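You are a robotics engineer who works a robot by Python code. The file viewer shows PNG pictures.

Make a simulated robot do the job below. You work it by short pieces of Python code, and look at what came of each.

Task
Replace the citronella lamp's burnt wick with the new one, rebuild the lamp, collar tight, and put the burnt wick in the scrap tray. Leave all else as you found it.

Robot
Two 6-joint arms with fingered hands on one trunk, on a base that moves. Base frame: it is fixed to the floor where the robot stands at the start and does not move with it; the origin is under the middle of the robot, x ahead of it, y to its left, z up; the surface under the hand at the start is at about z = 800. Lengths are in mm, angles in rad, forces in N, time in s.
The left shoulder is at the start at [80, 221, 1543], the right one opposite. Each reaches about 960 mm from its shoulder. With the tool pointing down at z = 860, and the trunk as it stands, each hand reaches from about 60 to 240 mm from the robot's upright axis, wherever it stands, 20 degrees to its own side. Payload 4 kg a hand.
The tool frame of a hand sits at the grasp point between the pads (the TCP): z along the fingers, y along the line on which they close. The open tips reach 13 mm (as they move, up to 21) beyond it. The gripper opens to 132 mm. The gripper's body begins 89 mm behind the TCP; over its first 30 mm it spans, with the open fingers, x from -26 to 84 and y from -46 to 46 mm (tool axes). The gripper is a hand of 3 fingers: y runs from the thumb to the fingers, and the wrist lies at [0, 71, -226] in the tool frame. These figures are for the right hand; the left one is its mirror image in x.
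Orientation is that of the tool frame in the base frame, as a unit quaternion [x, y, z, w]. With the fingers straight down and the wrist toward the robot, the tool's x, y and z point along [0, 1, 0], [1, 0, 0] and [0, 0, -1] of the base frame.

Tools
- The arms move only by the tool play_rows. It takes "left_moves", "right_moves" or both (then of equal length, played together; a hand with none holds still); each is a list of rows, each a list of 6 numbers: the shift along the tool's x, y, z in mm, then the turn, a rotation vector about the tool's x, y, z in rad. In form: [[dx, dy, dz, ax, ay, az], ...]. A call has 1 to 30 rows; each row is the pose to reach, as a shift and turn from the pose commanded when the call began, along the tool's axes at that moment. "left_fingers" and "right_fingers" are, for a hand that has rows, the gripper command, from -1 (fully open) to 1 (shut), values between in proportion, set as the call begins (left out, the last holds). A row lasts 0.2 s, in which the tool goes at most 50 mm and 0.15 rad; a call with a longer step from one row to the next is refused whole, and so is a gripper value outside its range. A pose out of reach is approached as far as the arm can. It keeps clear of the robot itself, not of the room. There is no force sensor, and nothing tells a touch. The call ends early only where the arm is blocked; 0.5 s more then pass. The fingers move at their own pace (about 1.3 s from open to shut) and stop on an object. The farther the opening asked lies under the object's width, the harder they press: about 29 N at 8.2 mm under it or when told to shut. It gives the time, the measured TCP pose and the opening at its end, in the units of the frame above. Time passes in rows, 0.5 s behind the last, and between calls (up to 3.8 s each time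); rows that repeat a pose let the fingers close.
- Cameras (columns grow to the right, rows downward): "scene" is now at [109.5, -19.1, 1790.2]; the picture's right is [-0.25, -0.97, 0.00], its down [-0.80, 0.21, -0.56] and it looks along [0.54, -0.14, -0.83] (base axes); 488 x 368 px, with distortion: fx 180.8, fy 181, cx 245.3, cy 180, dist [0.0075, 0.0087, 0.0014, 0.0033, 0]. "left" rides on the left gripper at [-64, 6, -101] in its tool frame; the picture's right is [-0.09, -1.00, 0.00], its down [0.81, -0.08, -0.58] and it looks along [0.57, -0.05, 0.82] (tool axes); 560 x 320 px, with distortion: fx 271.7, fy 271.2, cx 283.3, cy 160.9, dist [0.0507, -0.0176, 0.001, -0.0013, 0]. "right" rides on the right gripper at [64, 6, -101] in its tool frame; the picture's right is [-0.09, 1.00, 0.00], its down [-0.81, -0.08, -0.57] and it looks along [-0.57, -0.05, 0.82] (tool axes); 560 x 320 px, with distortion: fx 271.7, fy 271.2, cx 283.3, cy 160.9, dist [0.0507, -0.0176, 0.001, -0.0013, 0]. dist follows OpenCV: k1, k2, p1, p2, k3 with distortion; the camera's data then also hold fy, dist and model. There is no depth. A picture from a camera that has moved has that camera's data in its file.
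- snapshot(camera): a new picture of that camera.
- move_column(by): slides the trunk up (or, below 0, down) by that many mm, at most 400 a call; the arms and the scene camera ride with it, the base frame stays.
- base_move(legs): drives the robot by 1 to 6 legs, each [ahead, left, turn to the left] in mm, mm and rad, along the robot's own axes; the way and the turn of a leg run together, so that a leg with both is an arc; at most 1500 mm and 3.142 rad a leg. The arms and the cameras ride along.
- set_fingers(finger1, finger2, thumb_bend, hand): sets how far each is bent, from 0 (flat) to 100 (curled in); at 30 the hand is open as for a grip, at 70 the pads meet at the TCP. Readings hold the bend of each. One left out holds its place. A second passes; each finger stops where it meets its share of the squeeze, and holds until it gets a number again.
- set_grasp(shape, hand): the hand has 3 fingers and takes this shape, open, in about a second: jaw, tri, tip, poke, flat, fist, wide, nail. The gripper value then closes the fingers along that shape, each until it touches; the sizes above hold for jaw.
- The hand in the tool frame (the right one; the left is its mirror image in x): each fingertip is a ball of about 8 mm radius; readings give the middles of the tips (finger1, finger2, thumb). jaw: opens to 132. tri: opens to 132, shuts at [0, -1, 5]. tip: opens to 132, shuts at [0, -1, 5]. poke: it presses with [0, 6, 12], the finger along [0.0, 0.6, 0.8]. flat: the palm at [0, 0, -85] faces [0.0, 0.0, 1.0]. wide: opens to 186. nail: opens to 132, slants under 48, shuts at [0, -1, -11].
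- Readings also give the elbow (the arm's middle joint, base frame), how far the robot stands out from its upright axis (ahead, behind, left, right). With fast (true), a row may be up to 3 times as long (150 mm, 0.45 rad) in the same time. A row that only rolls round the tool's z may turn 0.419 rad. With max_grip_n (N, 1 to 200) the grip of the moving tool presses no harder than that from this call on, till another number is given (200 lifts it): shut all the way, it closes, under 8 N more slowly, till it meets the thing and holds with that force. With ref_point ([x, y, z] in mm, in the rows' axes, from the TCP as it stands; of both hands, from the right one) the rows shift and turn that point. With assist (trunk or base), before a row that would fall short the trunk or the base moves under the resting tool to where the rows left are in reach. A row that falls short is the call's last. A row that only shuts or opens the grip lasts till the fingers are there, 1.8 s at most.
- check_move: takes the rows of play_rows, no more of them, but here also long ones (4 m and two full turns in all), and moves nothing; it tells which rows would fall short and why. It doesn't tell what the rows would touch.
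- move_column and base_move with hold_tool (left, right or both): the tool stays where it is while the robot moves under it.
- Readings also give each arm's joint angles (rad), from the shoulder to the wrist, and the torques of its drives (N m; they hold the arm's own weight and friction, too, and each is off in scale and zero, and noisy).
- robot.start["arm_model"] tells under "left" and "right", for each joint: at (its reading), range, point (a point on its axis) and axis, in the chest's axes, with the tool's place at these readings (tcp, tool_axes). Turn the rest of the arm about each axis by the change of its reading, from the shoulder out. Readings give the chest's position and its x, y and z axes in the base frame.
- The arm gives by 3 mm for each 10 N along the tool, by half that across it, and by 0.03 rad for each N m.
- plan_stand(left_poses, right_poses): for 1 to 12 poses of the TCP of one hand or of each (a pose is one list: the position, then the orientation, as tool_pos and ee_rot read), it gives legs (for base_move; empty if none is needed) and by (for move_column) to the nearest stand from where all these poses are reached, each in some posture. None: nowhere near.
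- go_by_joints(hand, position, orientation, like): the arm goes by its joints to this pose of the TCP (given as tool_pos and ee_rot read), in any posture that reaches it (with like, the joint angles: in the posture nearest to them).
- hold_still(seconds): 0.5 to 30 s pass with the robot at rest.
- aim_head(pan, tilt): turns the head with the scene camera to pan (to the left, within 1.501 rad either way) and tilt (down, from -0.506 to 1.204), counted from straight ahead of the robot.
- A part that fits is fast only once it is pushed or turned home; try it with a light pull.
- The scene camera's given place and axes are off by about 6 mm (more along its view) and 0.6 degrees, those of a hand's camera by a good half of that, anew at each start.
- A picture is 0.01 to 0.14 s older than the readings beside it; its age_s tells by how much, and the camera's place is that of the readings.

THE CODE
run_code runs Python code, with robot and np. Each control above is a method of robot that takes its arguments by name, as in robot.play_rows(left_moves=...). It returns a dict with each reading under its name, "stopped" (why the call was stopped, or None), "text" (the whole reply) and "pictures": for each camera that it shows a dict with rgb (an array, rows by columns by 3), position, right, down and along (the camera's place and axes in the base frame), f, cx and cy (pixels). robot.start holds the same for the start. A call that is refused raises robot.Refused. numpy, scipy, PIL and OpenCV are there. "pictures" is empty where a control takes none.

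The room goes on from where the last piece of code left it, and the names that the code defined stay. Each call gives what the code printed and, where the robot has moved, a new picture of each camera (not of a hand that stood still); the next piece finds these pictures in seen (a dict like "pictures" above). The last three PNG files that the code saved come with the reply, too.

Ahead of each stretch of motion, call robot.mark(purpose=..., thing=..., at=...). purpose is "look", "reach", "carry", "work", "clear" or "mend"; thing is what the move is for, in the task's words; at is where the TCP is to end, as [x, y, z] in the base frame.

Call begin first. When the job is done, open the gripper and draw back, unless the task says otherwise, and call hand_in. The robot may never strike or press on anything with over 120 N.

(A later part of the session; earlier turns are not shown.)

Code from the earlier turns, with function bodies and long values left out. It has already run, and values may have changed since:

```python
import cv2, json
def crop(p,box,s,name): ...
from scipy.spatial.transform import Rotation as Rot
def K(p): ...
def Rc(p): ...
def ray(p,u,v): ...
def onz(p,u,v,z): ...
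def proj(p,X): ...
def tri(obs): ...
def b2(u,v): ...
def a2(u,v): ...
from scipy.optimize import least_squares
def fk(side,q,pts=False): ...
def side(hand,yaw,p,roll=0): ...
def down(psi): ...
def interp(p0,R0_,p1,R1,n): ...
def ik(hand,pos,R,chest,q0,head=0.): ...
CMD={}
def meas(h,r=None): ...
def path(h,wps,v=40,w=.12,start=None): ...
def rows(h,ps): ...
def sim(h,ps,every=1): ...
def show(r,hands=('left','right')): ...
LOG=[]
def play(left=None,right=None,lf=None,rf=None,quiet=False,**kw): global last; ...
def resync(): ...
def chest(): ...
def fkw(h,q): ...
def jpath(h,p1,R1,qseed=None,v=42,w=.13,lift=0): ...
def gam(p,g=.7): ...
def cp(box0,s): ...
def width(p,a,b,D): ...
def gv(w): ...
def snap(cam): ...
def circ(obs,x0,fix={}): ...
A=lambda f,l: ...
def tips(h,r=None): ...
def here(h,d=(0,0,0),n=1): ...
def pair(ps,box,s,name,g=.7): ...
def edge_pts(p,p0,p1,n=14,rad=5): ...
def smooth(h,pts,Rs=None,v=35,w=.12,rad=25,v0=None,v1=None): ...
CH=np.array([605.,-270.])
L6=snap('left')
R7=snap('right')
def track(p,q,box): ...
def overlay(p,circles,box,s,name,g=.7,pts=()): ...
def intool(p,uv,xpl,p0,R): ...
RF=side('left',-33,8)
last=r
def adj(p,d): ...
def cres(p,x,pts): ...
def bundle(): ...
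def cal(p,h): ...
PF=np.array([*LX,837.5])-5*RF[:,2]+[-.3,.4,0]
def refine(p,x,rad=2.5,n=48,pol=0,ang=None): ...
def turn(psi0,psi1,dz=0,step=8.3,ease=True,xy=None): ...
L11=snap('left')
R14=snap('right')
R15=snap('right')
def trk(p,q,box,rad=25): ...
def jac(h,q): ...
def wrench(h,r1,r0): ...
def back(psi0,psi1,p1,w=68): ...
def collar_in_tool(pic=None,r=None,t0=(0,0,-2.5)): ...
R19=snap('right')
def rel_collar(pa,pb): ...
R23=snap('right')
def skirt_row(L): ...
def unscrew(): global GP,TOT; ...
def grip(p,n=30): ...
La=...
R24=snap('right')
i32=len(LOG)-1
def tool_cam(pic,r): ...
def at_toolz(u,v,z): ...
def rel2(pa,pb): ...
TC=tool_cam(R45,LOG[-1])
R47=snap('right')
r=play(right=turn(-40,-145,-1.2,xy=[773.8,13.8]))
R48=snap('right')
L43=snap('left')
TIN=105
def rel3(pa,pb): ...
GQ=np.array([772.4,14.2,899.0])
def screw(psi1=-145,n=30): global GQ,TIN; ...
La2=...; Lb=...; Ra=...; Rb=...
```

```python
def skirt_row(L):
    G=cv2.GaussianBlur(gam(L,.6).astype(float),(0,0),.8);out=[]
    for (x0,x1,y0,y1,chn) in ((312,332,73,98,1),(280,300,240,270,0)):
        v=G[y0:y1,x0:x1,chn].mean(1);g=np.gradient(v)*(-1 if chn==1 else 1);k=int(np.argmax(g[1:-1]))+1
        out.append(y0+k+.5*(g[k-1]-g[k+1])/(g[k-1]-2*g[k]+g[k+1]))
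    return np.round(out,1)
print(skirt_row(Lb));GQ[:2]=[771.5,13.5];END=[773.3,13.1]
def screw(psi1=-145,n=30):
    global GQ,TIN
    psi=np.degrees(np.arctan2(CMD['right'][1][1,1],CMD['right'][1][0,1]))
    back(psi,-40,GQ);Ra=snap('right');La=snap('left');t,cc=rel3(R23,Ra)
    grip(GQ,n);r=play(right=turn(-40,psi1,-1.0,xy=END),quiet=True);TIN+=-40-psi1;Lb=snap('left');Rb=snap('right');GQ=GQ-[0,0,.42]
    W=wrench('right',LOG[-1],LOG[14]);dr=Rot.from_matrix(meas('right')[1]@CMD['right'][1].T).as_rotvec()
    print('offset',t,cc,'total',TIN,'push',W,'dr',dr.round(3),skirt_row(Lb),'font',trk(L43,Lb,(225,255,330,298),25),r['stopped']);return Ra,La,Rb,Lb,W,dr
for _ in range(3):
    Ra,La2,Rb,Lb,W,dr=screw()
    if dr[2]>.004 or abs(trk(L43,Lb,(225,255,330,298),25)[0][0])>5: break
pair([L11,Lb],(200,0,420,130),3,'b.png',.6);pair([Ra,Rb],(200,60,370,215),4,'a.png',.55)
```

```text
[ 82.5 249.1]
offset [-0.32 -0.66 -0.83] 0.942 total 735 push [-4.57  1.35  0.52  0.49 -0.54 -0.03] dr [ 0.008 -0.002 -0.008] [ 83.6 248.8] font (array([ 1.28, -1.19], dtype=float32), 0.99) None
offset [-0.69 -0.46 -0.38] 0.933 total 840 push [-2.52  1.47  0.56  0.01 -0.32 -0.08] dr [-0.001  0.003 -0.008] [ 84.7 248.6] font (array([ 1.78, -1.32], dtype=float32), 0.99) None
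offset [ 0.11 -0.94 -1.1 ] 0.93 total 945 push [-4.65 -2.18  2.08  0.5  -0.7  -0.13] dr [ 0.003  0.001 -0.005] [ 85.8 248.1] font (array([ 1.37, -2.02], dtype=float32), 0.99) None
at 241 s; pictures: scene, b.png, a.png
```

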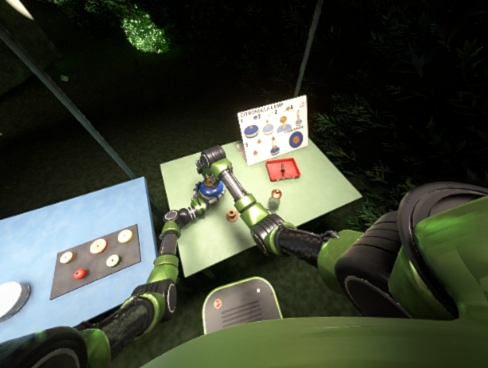

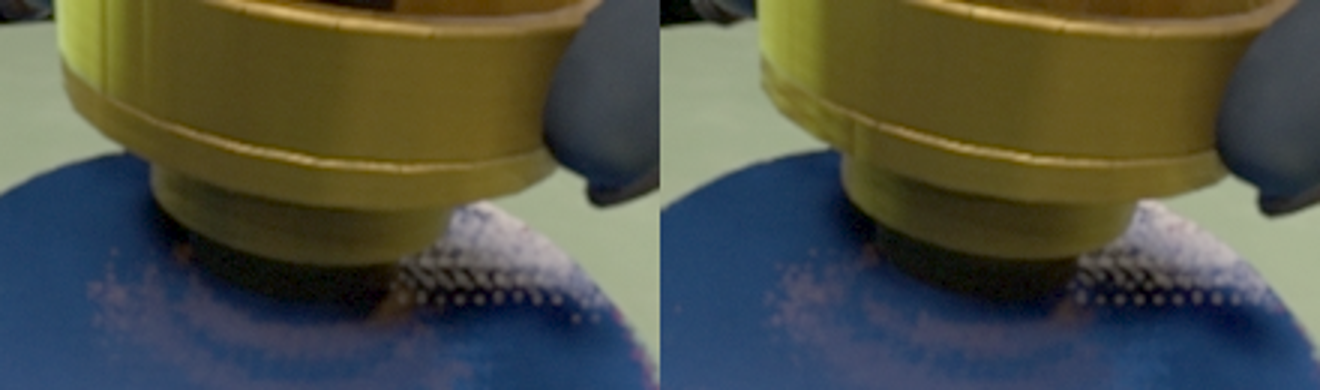

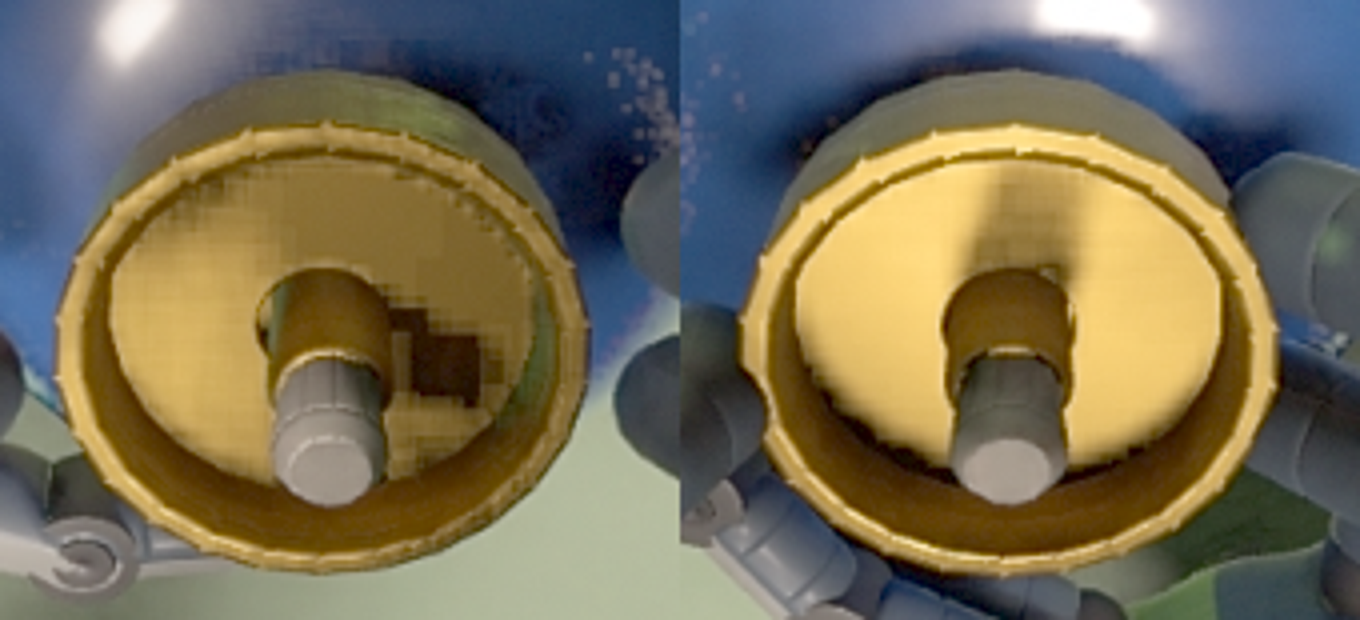

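```python
GQ[:2]=[771.9,13.7];END=[773.7,13.2]
Ra,La2,Rb,Lb,W,dr=screw();print(last['right_joint torques'],last['left_joint torques'])
pair([L11,Lb],(200,0,420,130),3,'b.png',.6);pair([Ra,Rb],(200,60,370,215),4,'a.png',.55)
```

```text
offset [-0.77 -0.24 -0.96] 0.888 total 1050 push [-1.3   2.37  2.67  0.13  0.45  0.04] dr [ 0.001  0.002 -0.005] [ 87.2 248.2] font (array([ 1.64, -1.86], dtype=float32), 0.99) None
[-1.45, 19.17, -1.16, 8.08, 1.14, 0.21, 0.42] [1.39, 7.86, -0.09, 4.13, -0.13, 0.18, 0.13]
at 249 s; pictures: scene, b.png, a.png
```

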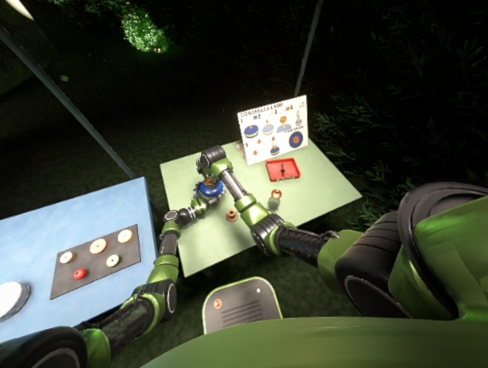

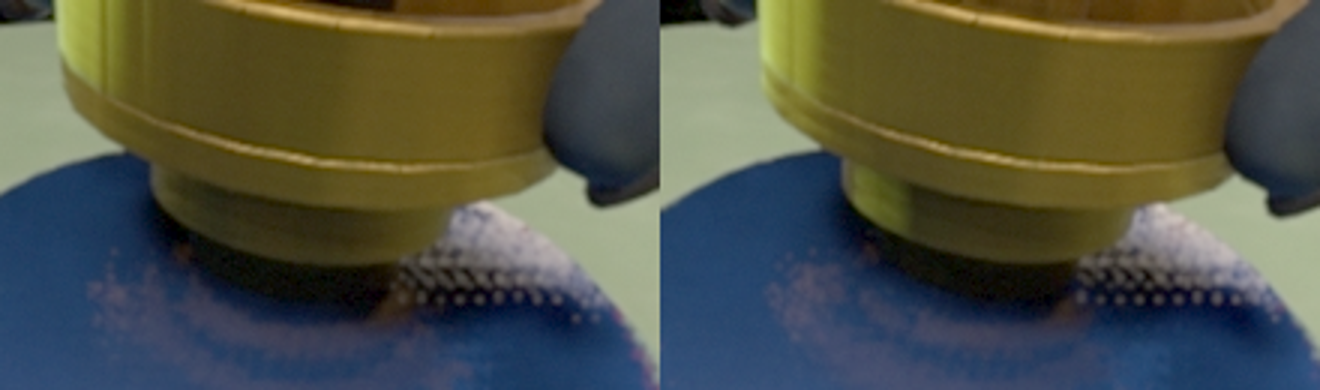

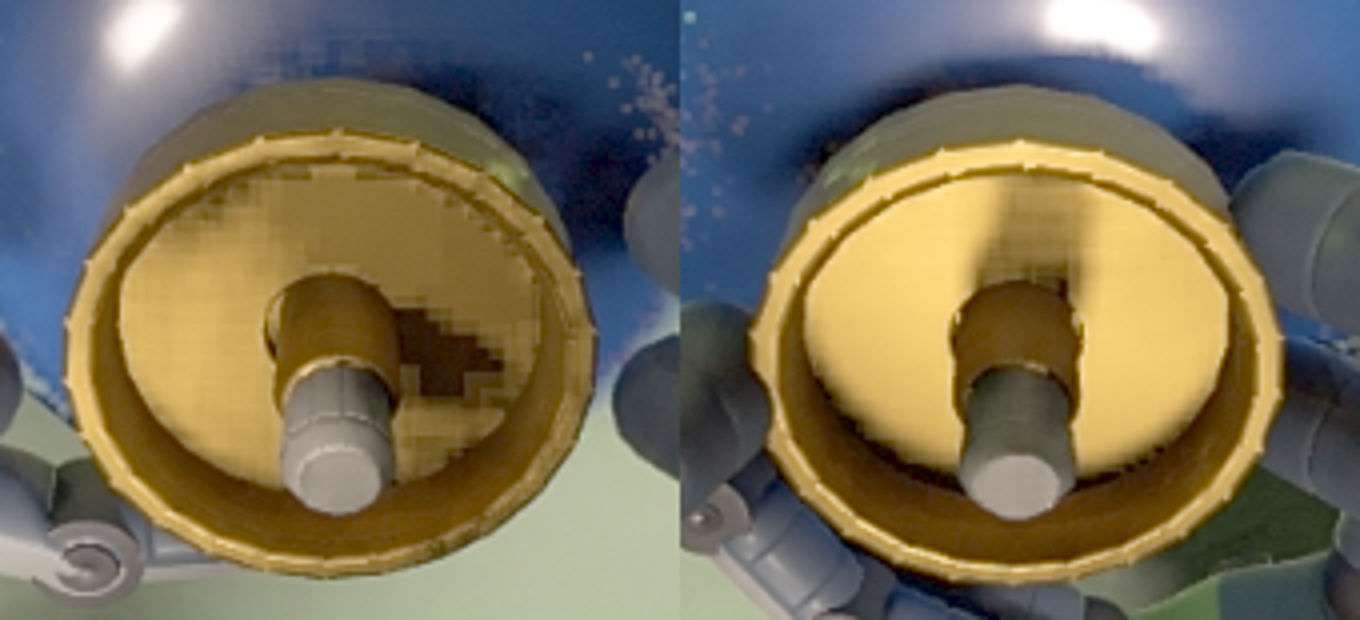

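```python
back(-145,-40,GQ);grip(GQ);RS=[snap('right')];LS=[snap('left')];IS=[len(LOG)-1]
def more(deg,step=6):
    global TIN
    psi=np.degrees(np.arctan2(CMD['right'][1][1,1],CMD['right'][1][0,1]));p=CMD['right'][0]
    r=play(right=turn(psi,psi-deg,-.004*deg,step=step,xy=p[:2]+np.array([1.6,-.4])*deg/105),quiet=True);TIN+=deg
    RS.append(snap('right'));LS.append(snap('left'));IS.append(len(LOG)-1)
    for h in('right','left'):print(h,'dr',Rot.from_matrix(meas(h)[1]@CMD[h][1].T).as_rotvec().round(3),r[h+'_joint torques'],r[h+'_grip_width'])
    print('psi',round(psi-deg),'total',TIN,'left W',wrench('left',r,LOG[IS[0]]),skirt_row(LS[-1]),'font',trk(LS[0],LS[-1],(225,255,330,298),40),r['stopped'])
    pair([RS[0]]+RS[-2:],(205,75,360,215),3.5,'a.png',.55)
more(45)
```

```text
right dr [ 0.004 -0.006 -0.007] [0.61, 18.31, -1.02, 7.83, 0.64, -0.31, 0.17] 50.3
left dr [-0.009  0.003  0.   ] [1.98, 8.16, 0.01, 3.8, -0.09, 0.22, 0.13] 119.5
psi -85 total 1095 left W [ 0.11 -0.13  0.16  0.12  0.13  0.03] [ 87.6 247.9] font (array([ 0.01, -0.04], dtype=float32), 1.0) None
at 255 s; pictures: scene, right, a.png
```

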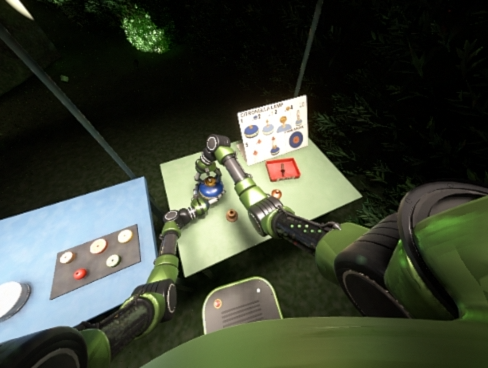

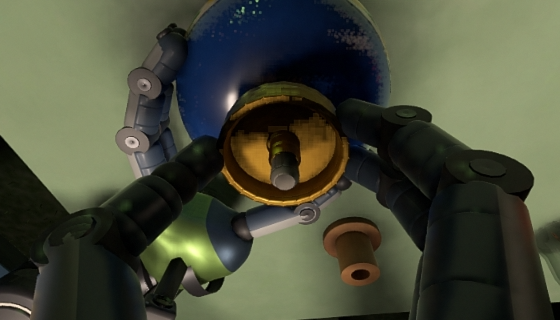

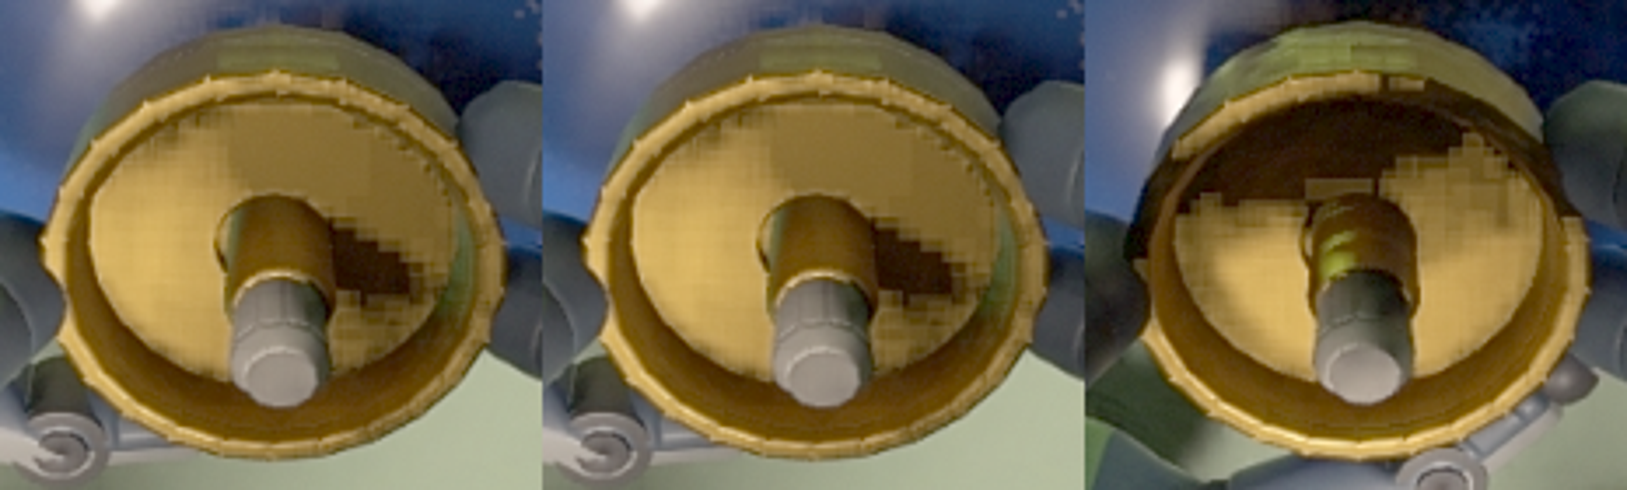

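```python
more(28)
```

```text
right dr [ 0.005 -0.005  0.007] [-0.38, 17.0, -0.4, 8.14, 1.2, 0.05, 0.63] 50.3
left dr [-0.012  0.006 -0.003] [1.5, 8.62, 0.1, 3.53, -0.07, 0.06, 0.06] 119.5
psi -113 total 1123 left W [ 1.15 -1.15 -0.79 -0.09 -0.06 -0.15] [ 87.8 247.9] font (array([-0.23,  0.04], dtype=float32), 1.0) None
at 257 s; pictures: scene, right, a.png
```

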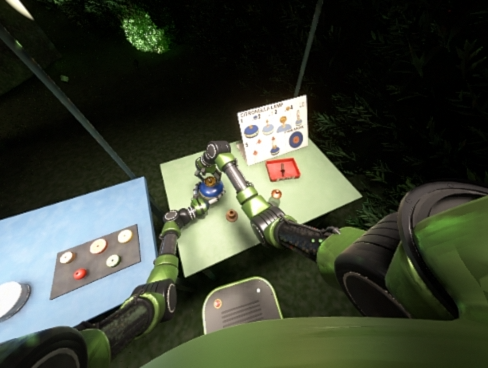

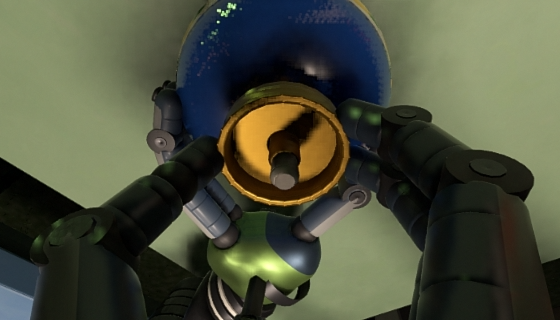

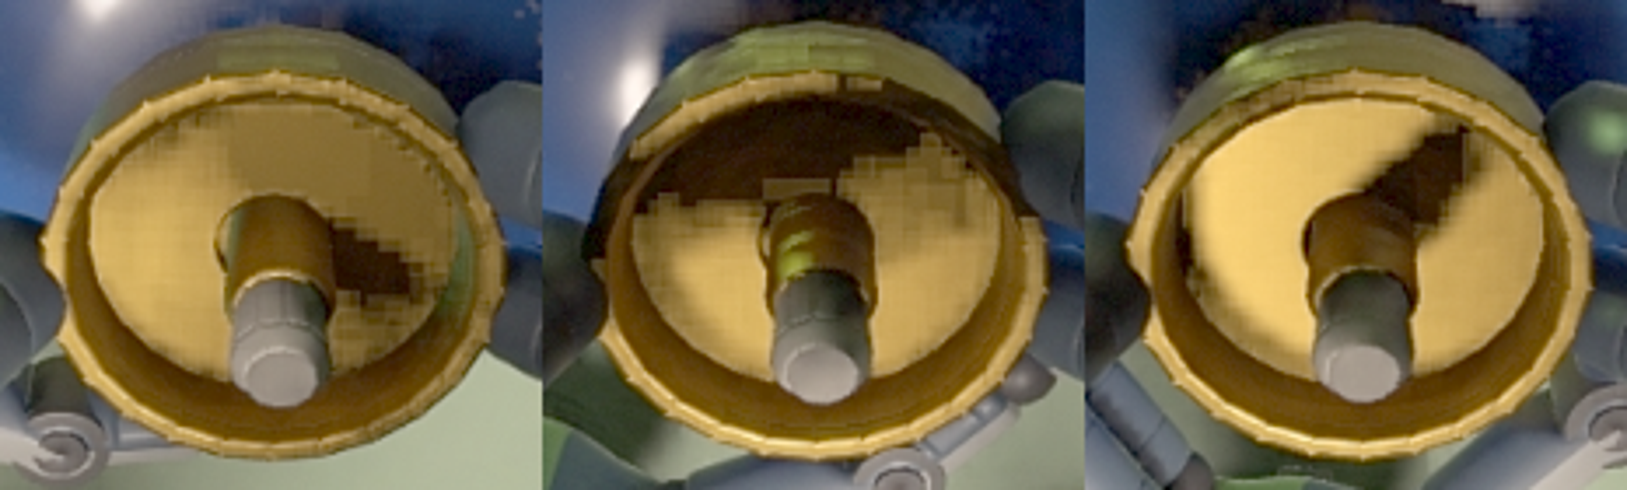

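```python
more(10,step=3.5);pair(RS[-2:],(205,75,360,215),5,'a.png',.55);pair(LS[-2:],(215,0,405,110),4,'b.png',.6)
print('right W',wrench('right',LOG[-1],LOG[i32]))
```

```text
right dr [-0.002 -0.006  0.005] [-2.08, 18.31, -0.46, 7.71, 1.49, 0.45, 0.89] 50.1
left dr [-0.01   0.002 -0.005] [1.32, 8.53, 0.12, 3.63, -0.04, 0.02, 0.12] 119.5
psi -123 total 1133 left W [ 0.89 -1.47 -0.42 -0.06  0.04 -0.08] [ 87.9 247.9] font (array([-0.39,  0.02], dtype=float32), 1.0) None
right W [-4.59  5.17  1.89 -0.21 -0.47 -0.94]
at 258 s; pictures: scene, right, a.png, b.png
```

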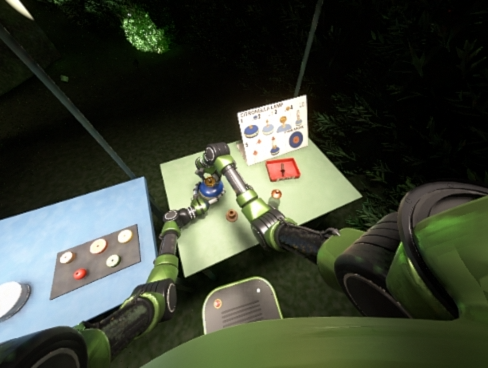

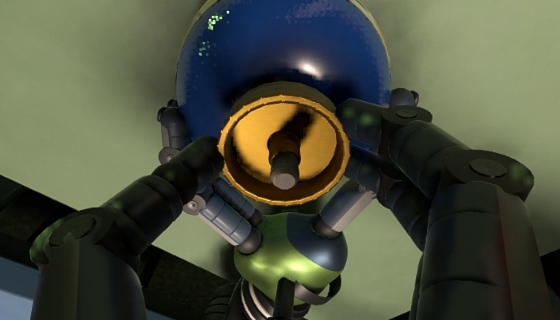

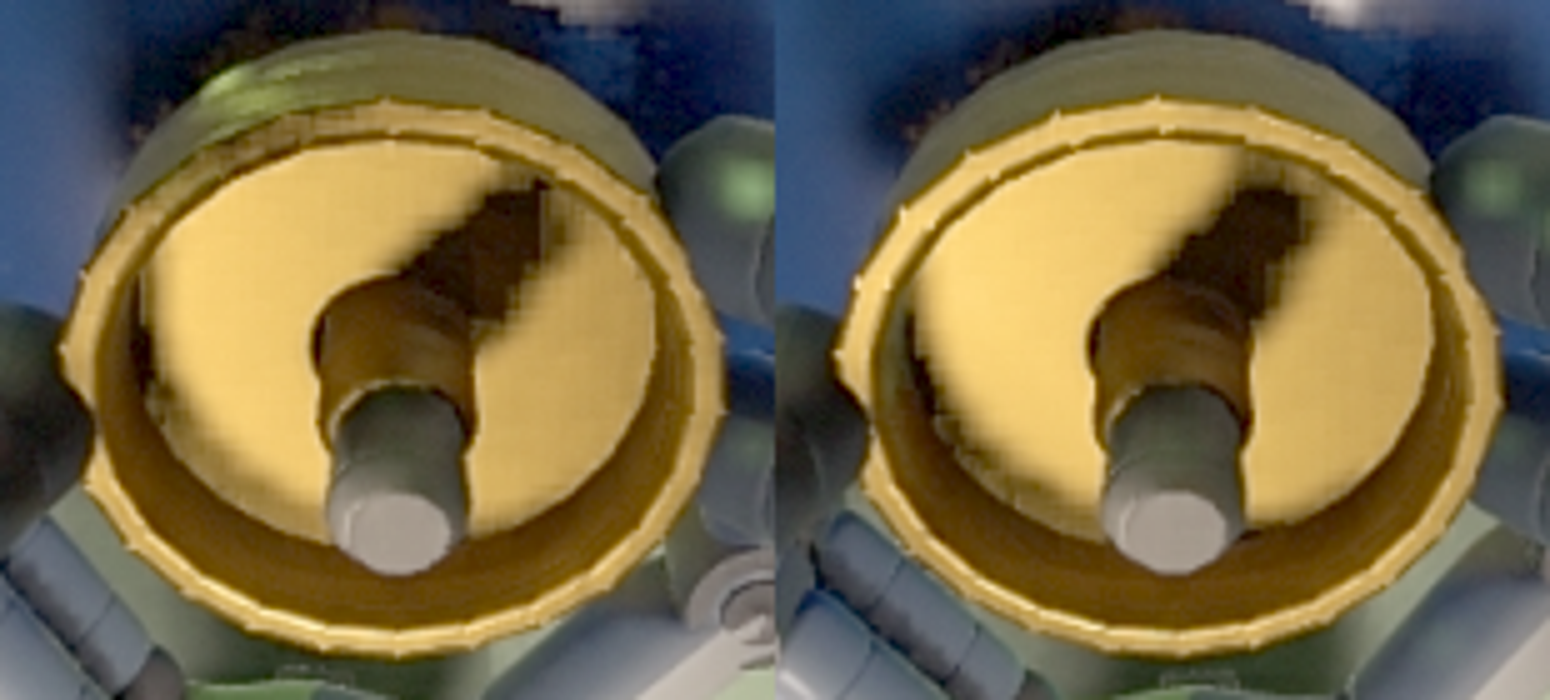

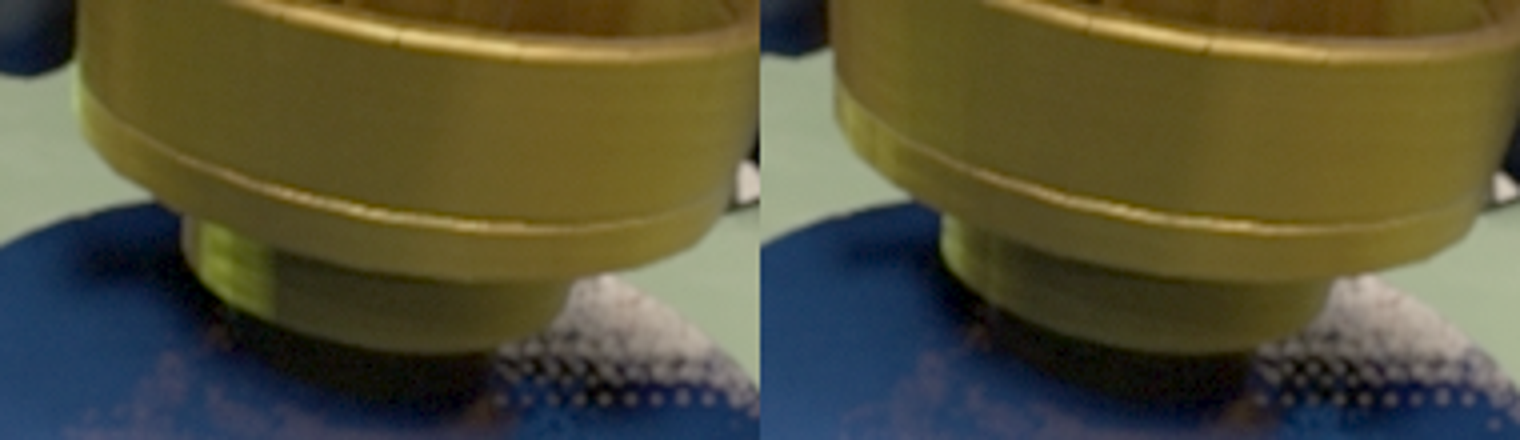

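```python
more(14,step=3.5);pair(RS[-2:],(205,75,360,215),5,'a.png',.55);pair(LS[-2:],(215,0,405,110),4,'b.png',.6)
print('right W',wrench('right',LOG[-1],LOG[14]))
```

```text
right dr [ 0.002 -0.005  0.023] [-2.79, 17.14, -0.44, 8.34, 1.47, 0.51, 1.16] 50.2
left dr [-0.009  0.004 -0.016] [1.29, 8.61, -0.06, 3.74, 0.06, 0.25, 0.07] 119.5
psi -137 total 1147 left W [ 1.27 -2.05 -0.65 -0.1  -0.06  0.17] [ 88. 248.] font (array([-0.81, -0.16], dtype=float32), 0.99) None
right W [-5.32  4.54  1.48  0.21 -0.44 -0.85]
at 259 s; pictures: scene, right, a.png, b.png
```

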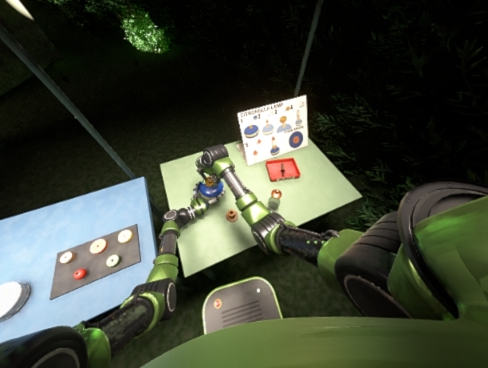

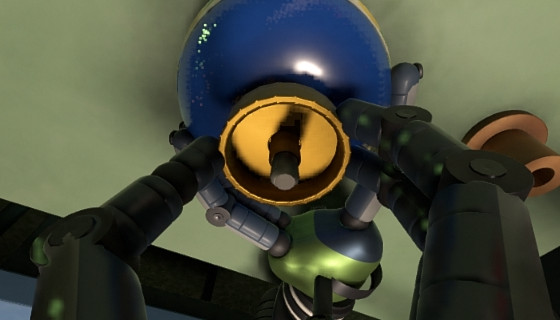

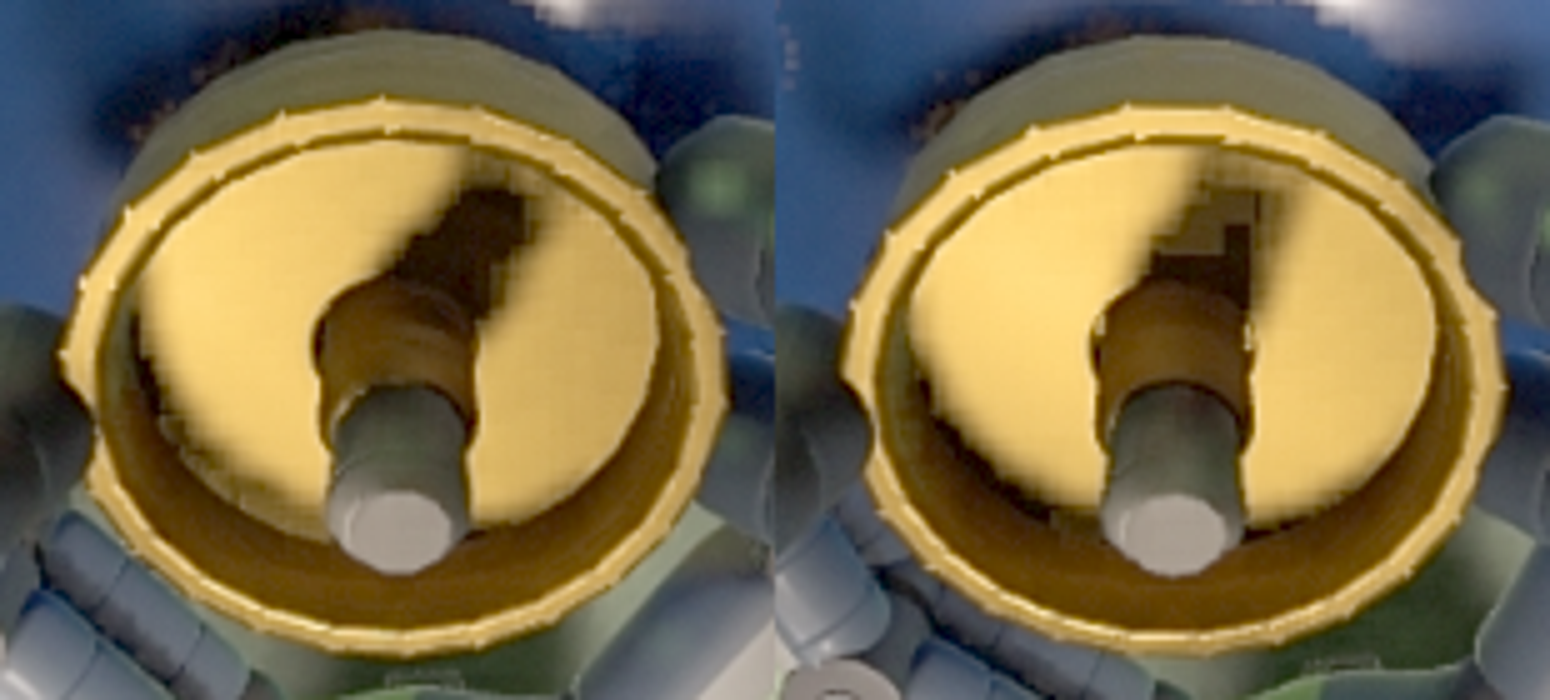

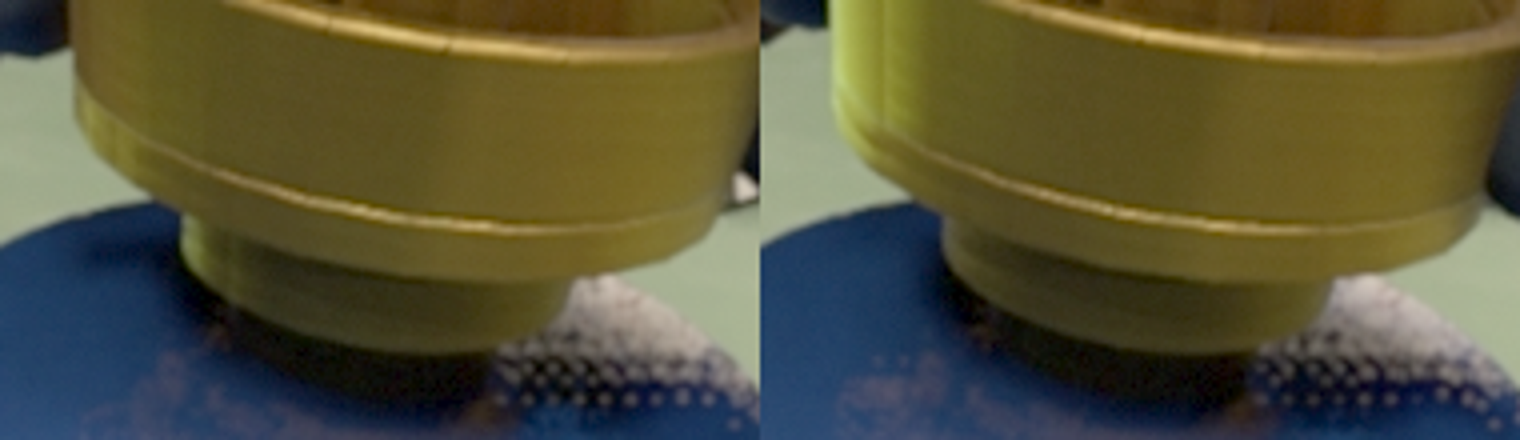

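```python
more(6,step=3);pair(RS[-2:],(205,75,360,215),5,'a.png',.55)
im=np.vstack([gam(p,.6)[0:75,240:400] for p in LS[-2:]]);crop(im,(0,0,160,150),8,'b.png')
print('right W',wrench('right',LOG[-1],LOG[14]))
```

```text
right dr [ 0.001 -0.003  0.008] [-6.34, 16.64, -0.74, 7.39, 2.81, 0.02, 1.52] 49.4
left dr [-0.009  0.004 -0.014] [-0.75, 8.44, 0.1, 4.26, -0.06, 0.0, 0.15] 119.5
psi -143 total 1153 left W [ 0.92 -6.2   0.3   0.21  0.18  0.56] [ 88.2 248.7] font (array([-1.67,  0.26], dtype=float32), 0.99) None
right W [-6.88  9.83  0.41  0.07 -0.06 -0.58]
at 260 s; pictures: scene, right, a.png, b.png
```

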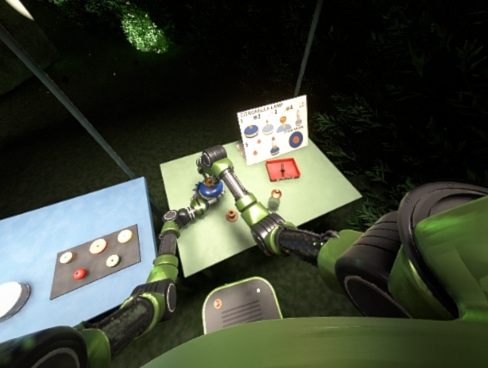

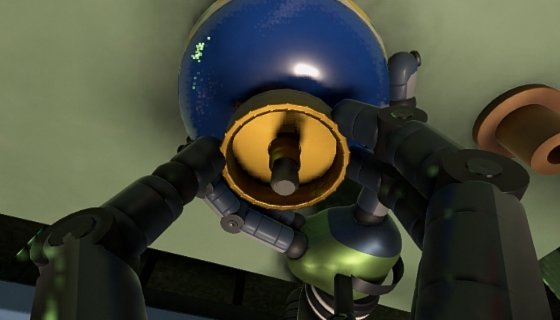

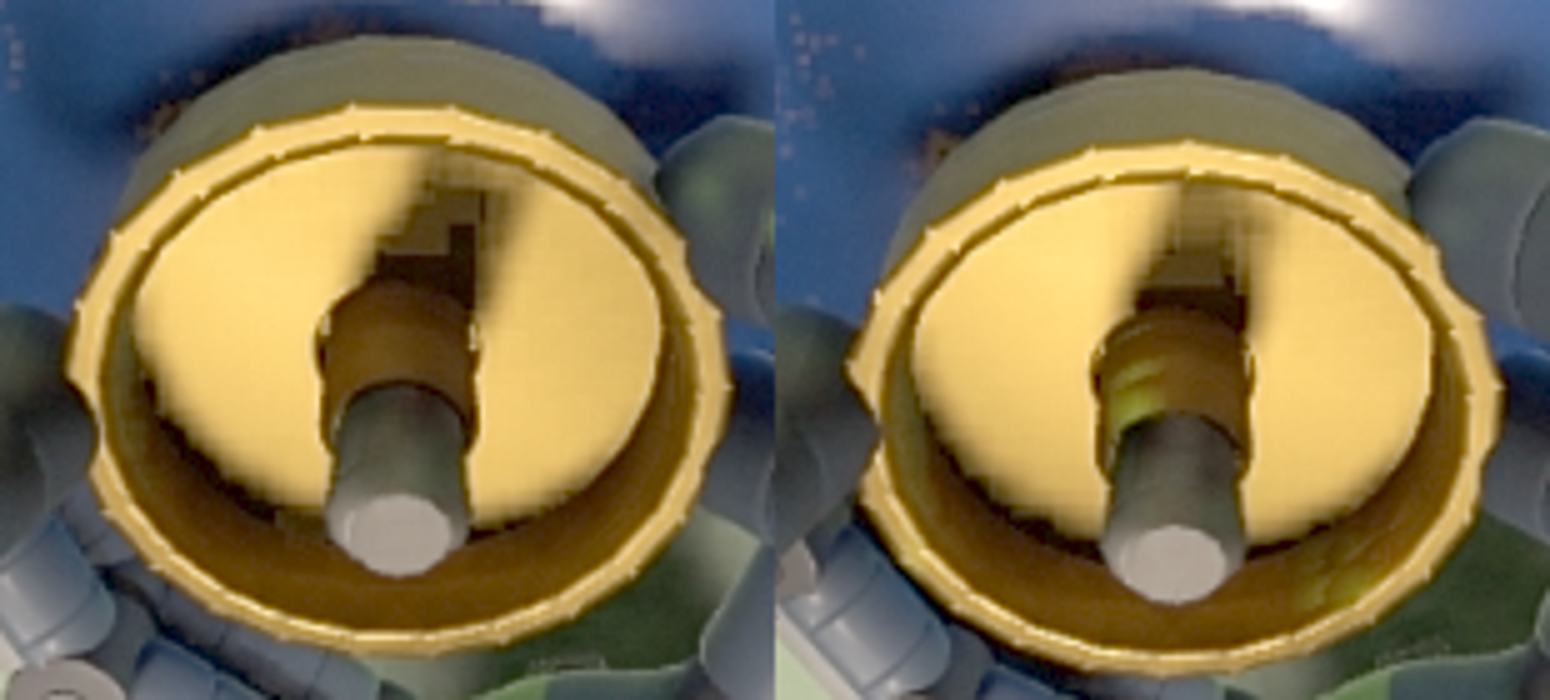

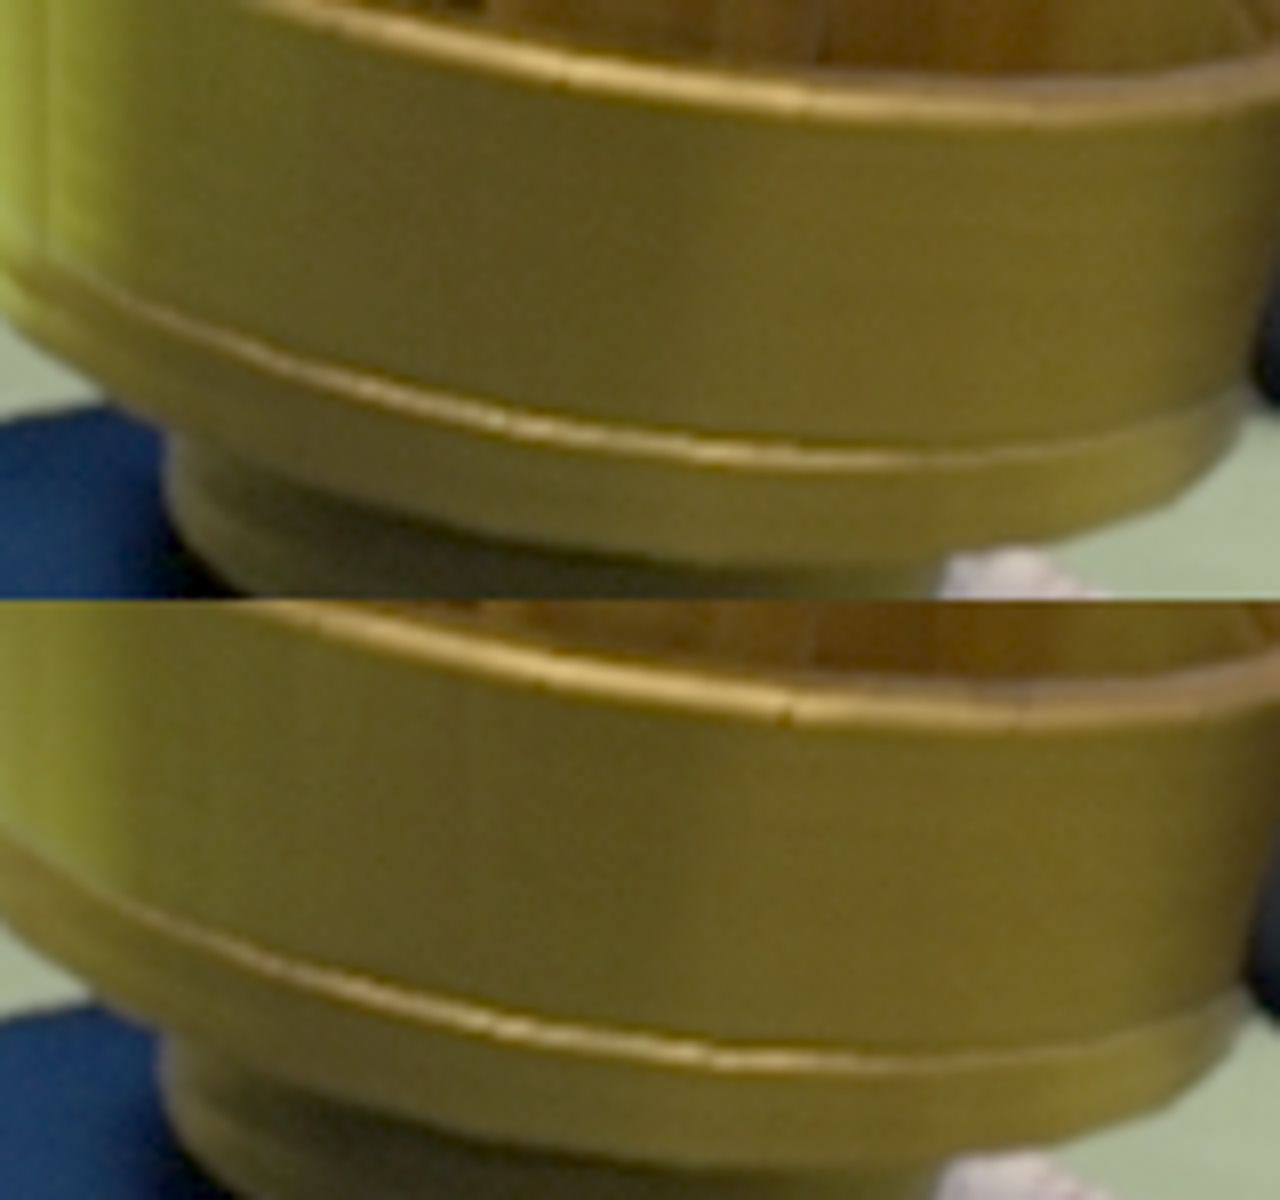

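```python
robot.mark(purpose='clear',thing='the collar and the font',at=[773,14,950])
pr=here('right',n=2)+here('right',(0,0,4))+here('right',(0,0,14))+here('right',(0,0,32))+here('right',(0,0,54))
zf=RF[:,2];pl=here('left',n=3)+here('left',-4*zf)+here('left',-14*zf)+here('left',-30*zf)
print(robot.check_move(right_moves=rows('right',pr),left_moves=rows('left',pl))['text'])
r=play(left=pl,right=pr,lf=1-2*156/186,rf=gv(72));R50=snap('right');L50=snap('left');i50=len(LOG)-1
pl=smooth('left',[PF-85*zf+[0,0,2],[655,112,1000]],Rs=(side('left',-36,0),.3,1),v=24,v0=18);sim('left',pl)
keep=CMD['right']
pa=smooth('right',[[765,-20,985],[680,-205,1000],[640,-262,985]],Rs=(down(-124),.2,1),v=36,v0=24,v1=22);CMD['right']=pa[-1]
pb=smooth('right',[[607,-270,962],[*CH,945],[*CH,910.5]],Rs=(down(-110),0,.7),v=20,v0=20,v1=5,rad=14);CMD['right']=keep
pr=pa+pb;sim('right',pr)
for p,R in pr[-10:]:
    k=R.T@(np.r_[CH,958]-p);print(p.round(),'knob in tool',k.round())
print(robot.check_move(right_moves=rows('right',pr))['text']);print(robot.check_move(left_moves=rows('left',pl))['text'])
```

```text
every row is in reach
left fingertips at the last pose, as now bent (base frame): [[783.0, 83.0, 853.0], [782.0, 88.0, 829.0], [706.0, -28.0, 841.0]]
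right fingertips at the last pose, as now bent (base frame): [[757.0, -15.0, 946.0], [739.0, 2.0, 946.0], [800.0, 32.0, 948.0]]
t 262.9 stopped None
left [744.2  36.6 840.4] dp [ 0.9  0.2 -2. ] dr [0.    0.    0.004] w 157.4 bend [19.0, 20.0, 31.0] 
  q [-0.014, 0.065, 0.0, 1.173, 1.569, -1.244, -0.229] tq [1.64, 8.57, 0.16, 6.43, 1.06, -0.62, -0.15]
right [774.4  12.5 950.9] dp [ 0.9 -0.8  1.3] dr [ 0.005 -0.003 -0.006] w 71.7 bend [48.0, 48.0, 48.0] 
  q [-0.365, 0.463, 0.0, 1.524, 0.187, -1.304, 2.882] tq [0.62, 17.75, -0.9, 6.84, 0.25, 0.31, -0.04]
left 11 rows err 0.0 maxstep 0.1 end [ 0.26 -0.2   0.    1.84  1.57 -1.59  0.07] 
   min [ 0.01 -0.2   0.    1.25  1.51 -1.59 -0.19] max [ 0.26  0.02  0.    1.84  1.57 -1.27  0.07]
right 16 rows err 0.0 maxstep 0.1 end [ 0.32  0.05  0.    1.98  0.75 -1.9   1.91] 
   min [-0.34  0.05  0.    1.57  0.2  -1.96  1.91] max [ 0.32  0.46  0.    2.08  0.77 -1.37  2.86]
[ 689. -185.  998.] knob in tool [ -8. 120.  40.]
[ 673. -215.  997.] knob in tool [-19.  85.  39.]
[ 654. -243.  990.] knob in tool [-23.  51.  32.]
[ 640. -262.  985.] knob in tool [-25.  26.  27.]
[ 624. -266.  974.] knob in tool [-15.  13.  16.]
[ 609. -269.  962.] knob in tool [-4.  2.  4.]
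[ 605. -270.  943.] knob in tool [ -0.   0. -15.]
[ 605. -270.  927.] knob in tool [  0.   0. -31.]
[ 605. -270.  917.] knob in tool [  0.   0. -41.]
[ 605. -270.  910.] knob in tool [  0.   0. -47.]
every row is in reach
right fingertips at the last pose, as now bent (base frame): [[601.0, -314.0, 905.0], [578.0, -306.0, 905.0], [620.0, -227.0, 906.0]]
every row is in reach
left fingertips at the last pose, as now bent (base frame): [[704.0, 183.0, 1011.0], [704.0, 182.0, 987.0], [602.0, 43.0, 999.0]]
at 263 s; pictures: scene, right, left
```

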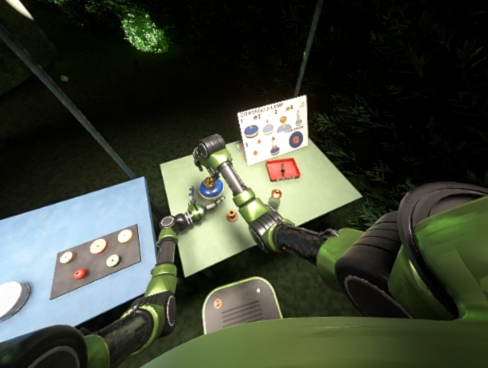

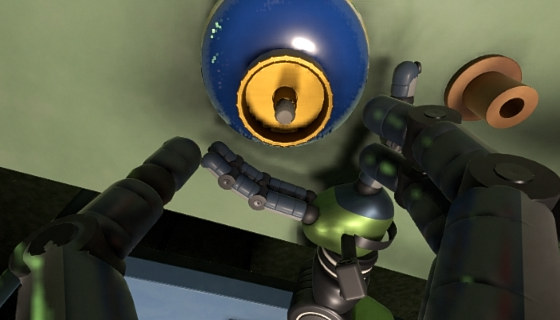

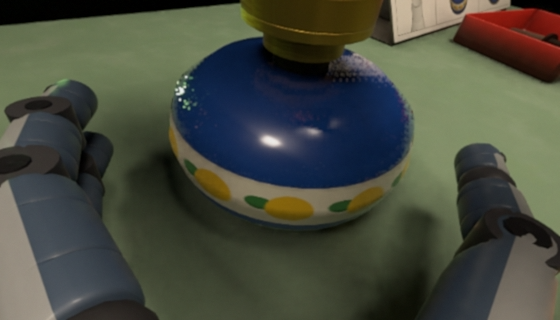

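```python
robot.mark(purpose='reach',thing='the chimney with its cap',at=[*CH,910])
r=play(left=pl,right=pr);R51=snap('right');L51=snap('left')
print('foot',trk(R7,R51,(245,35,318,108),15),'cap',trk(R7,R51,(235,120,335,200),15),'holder',trk(R7,R51,(40,140,110,180),15))
pair([R7,R51],(190,20,380,270),4,'a.png',.5);pair([L6,L51],(220,120,360,260),5,'b.png',.7)
```

```text
t 267.1 stopped None
left [656.  110.6 998.3] dp [ 1.  -1.4 -1.7] dr [-0.002  0.002  0.001] w 157.4 bend [19.0, 20.0, 31.0] 
  q [0.265, -0.206, 0.0, 1.831, 1.573, -1.592, 0.054] tq [1.12, 4.13, 0.02, 6.61, 1.2, -0.15, -0.17]
right [ 605.9 -270.4  911.5] dp [ 0.9 -0.4  1. ] dr [ 0.007 -0.005 -0.007] w 71.7 bend [48.0, 48.0, 48.0] 
  q [0.318, 0.035, 0.0, 1.99, 0.75, -1.883, 1.901] tq [0.47, 8.56, -0.61, 6.53, 0.51, 0.23, -0.04]
foot (array([ 1.95, -0.87], dtype=float32), 0.83) cap (array([-4.83, -6.81], dtype=float32), 0.89) holder (array([ 6.19, -1.92], dtype=float32), 0.98)
at 267 s; pictures: scene, right, left, a.png, b.png
```

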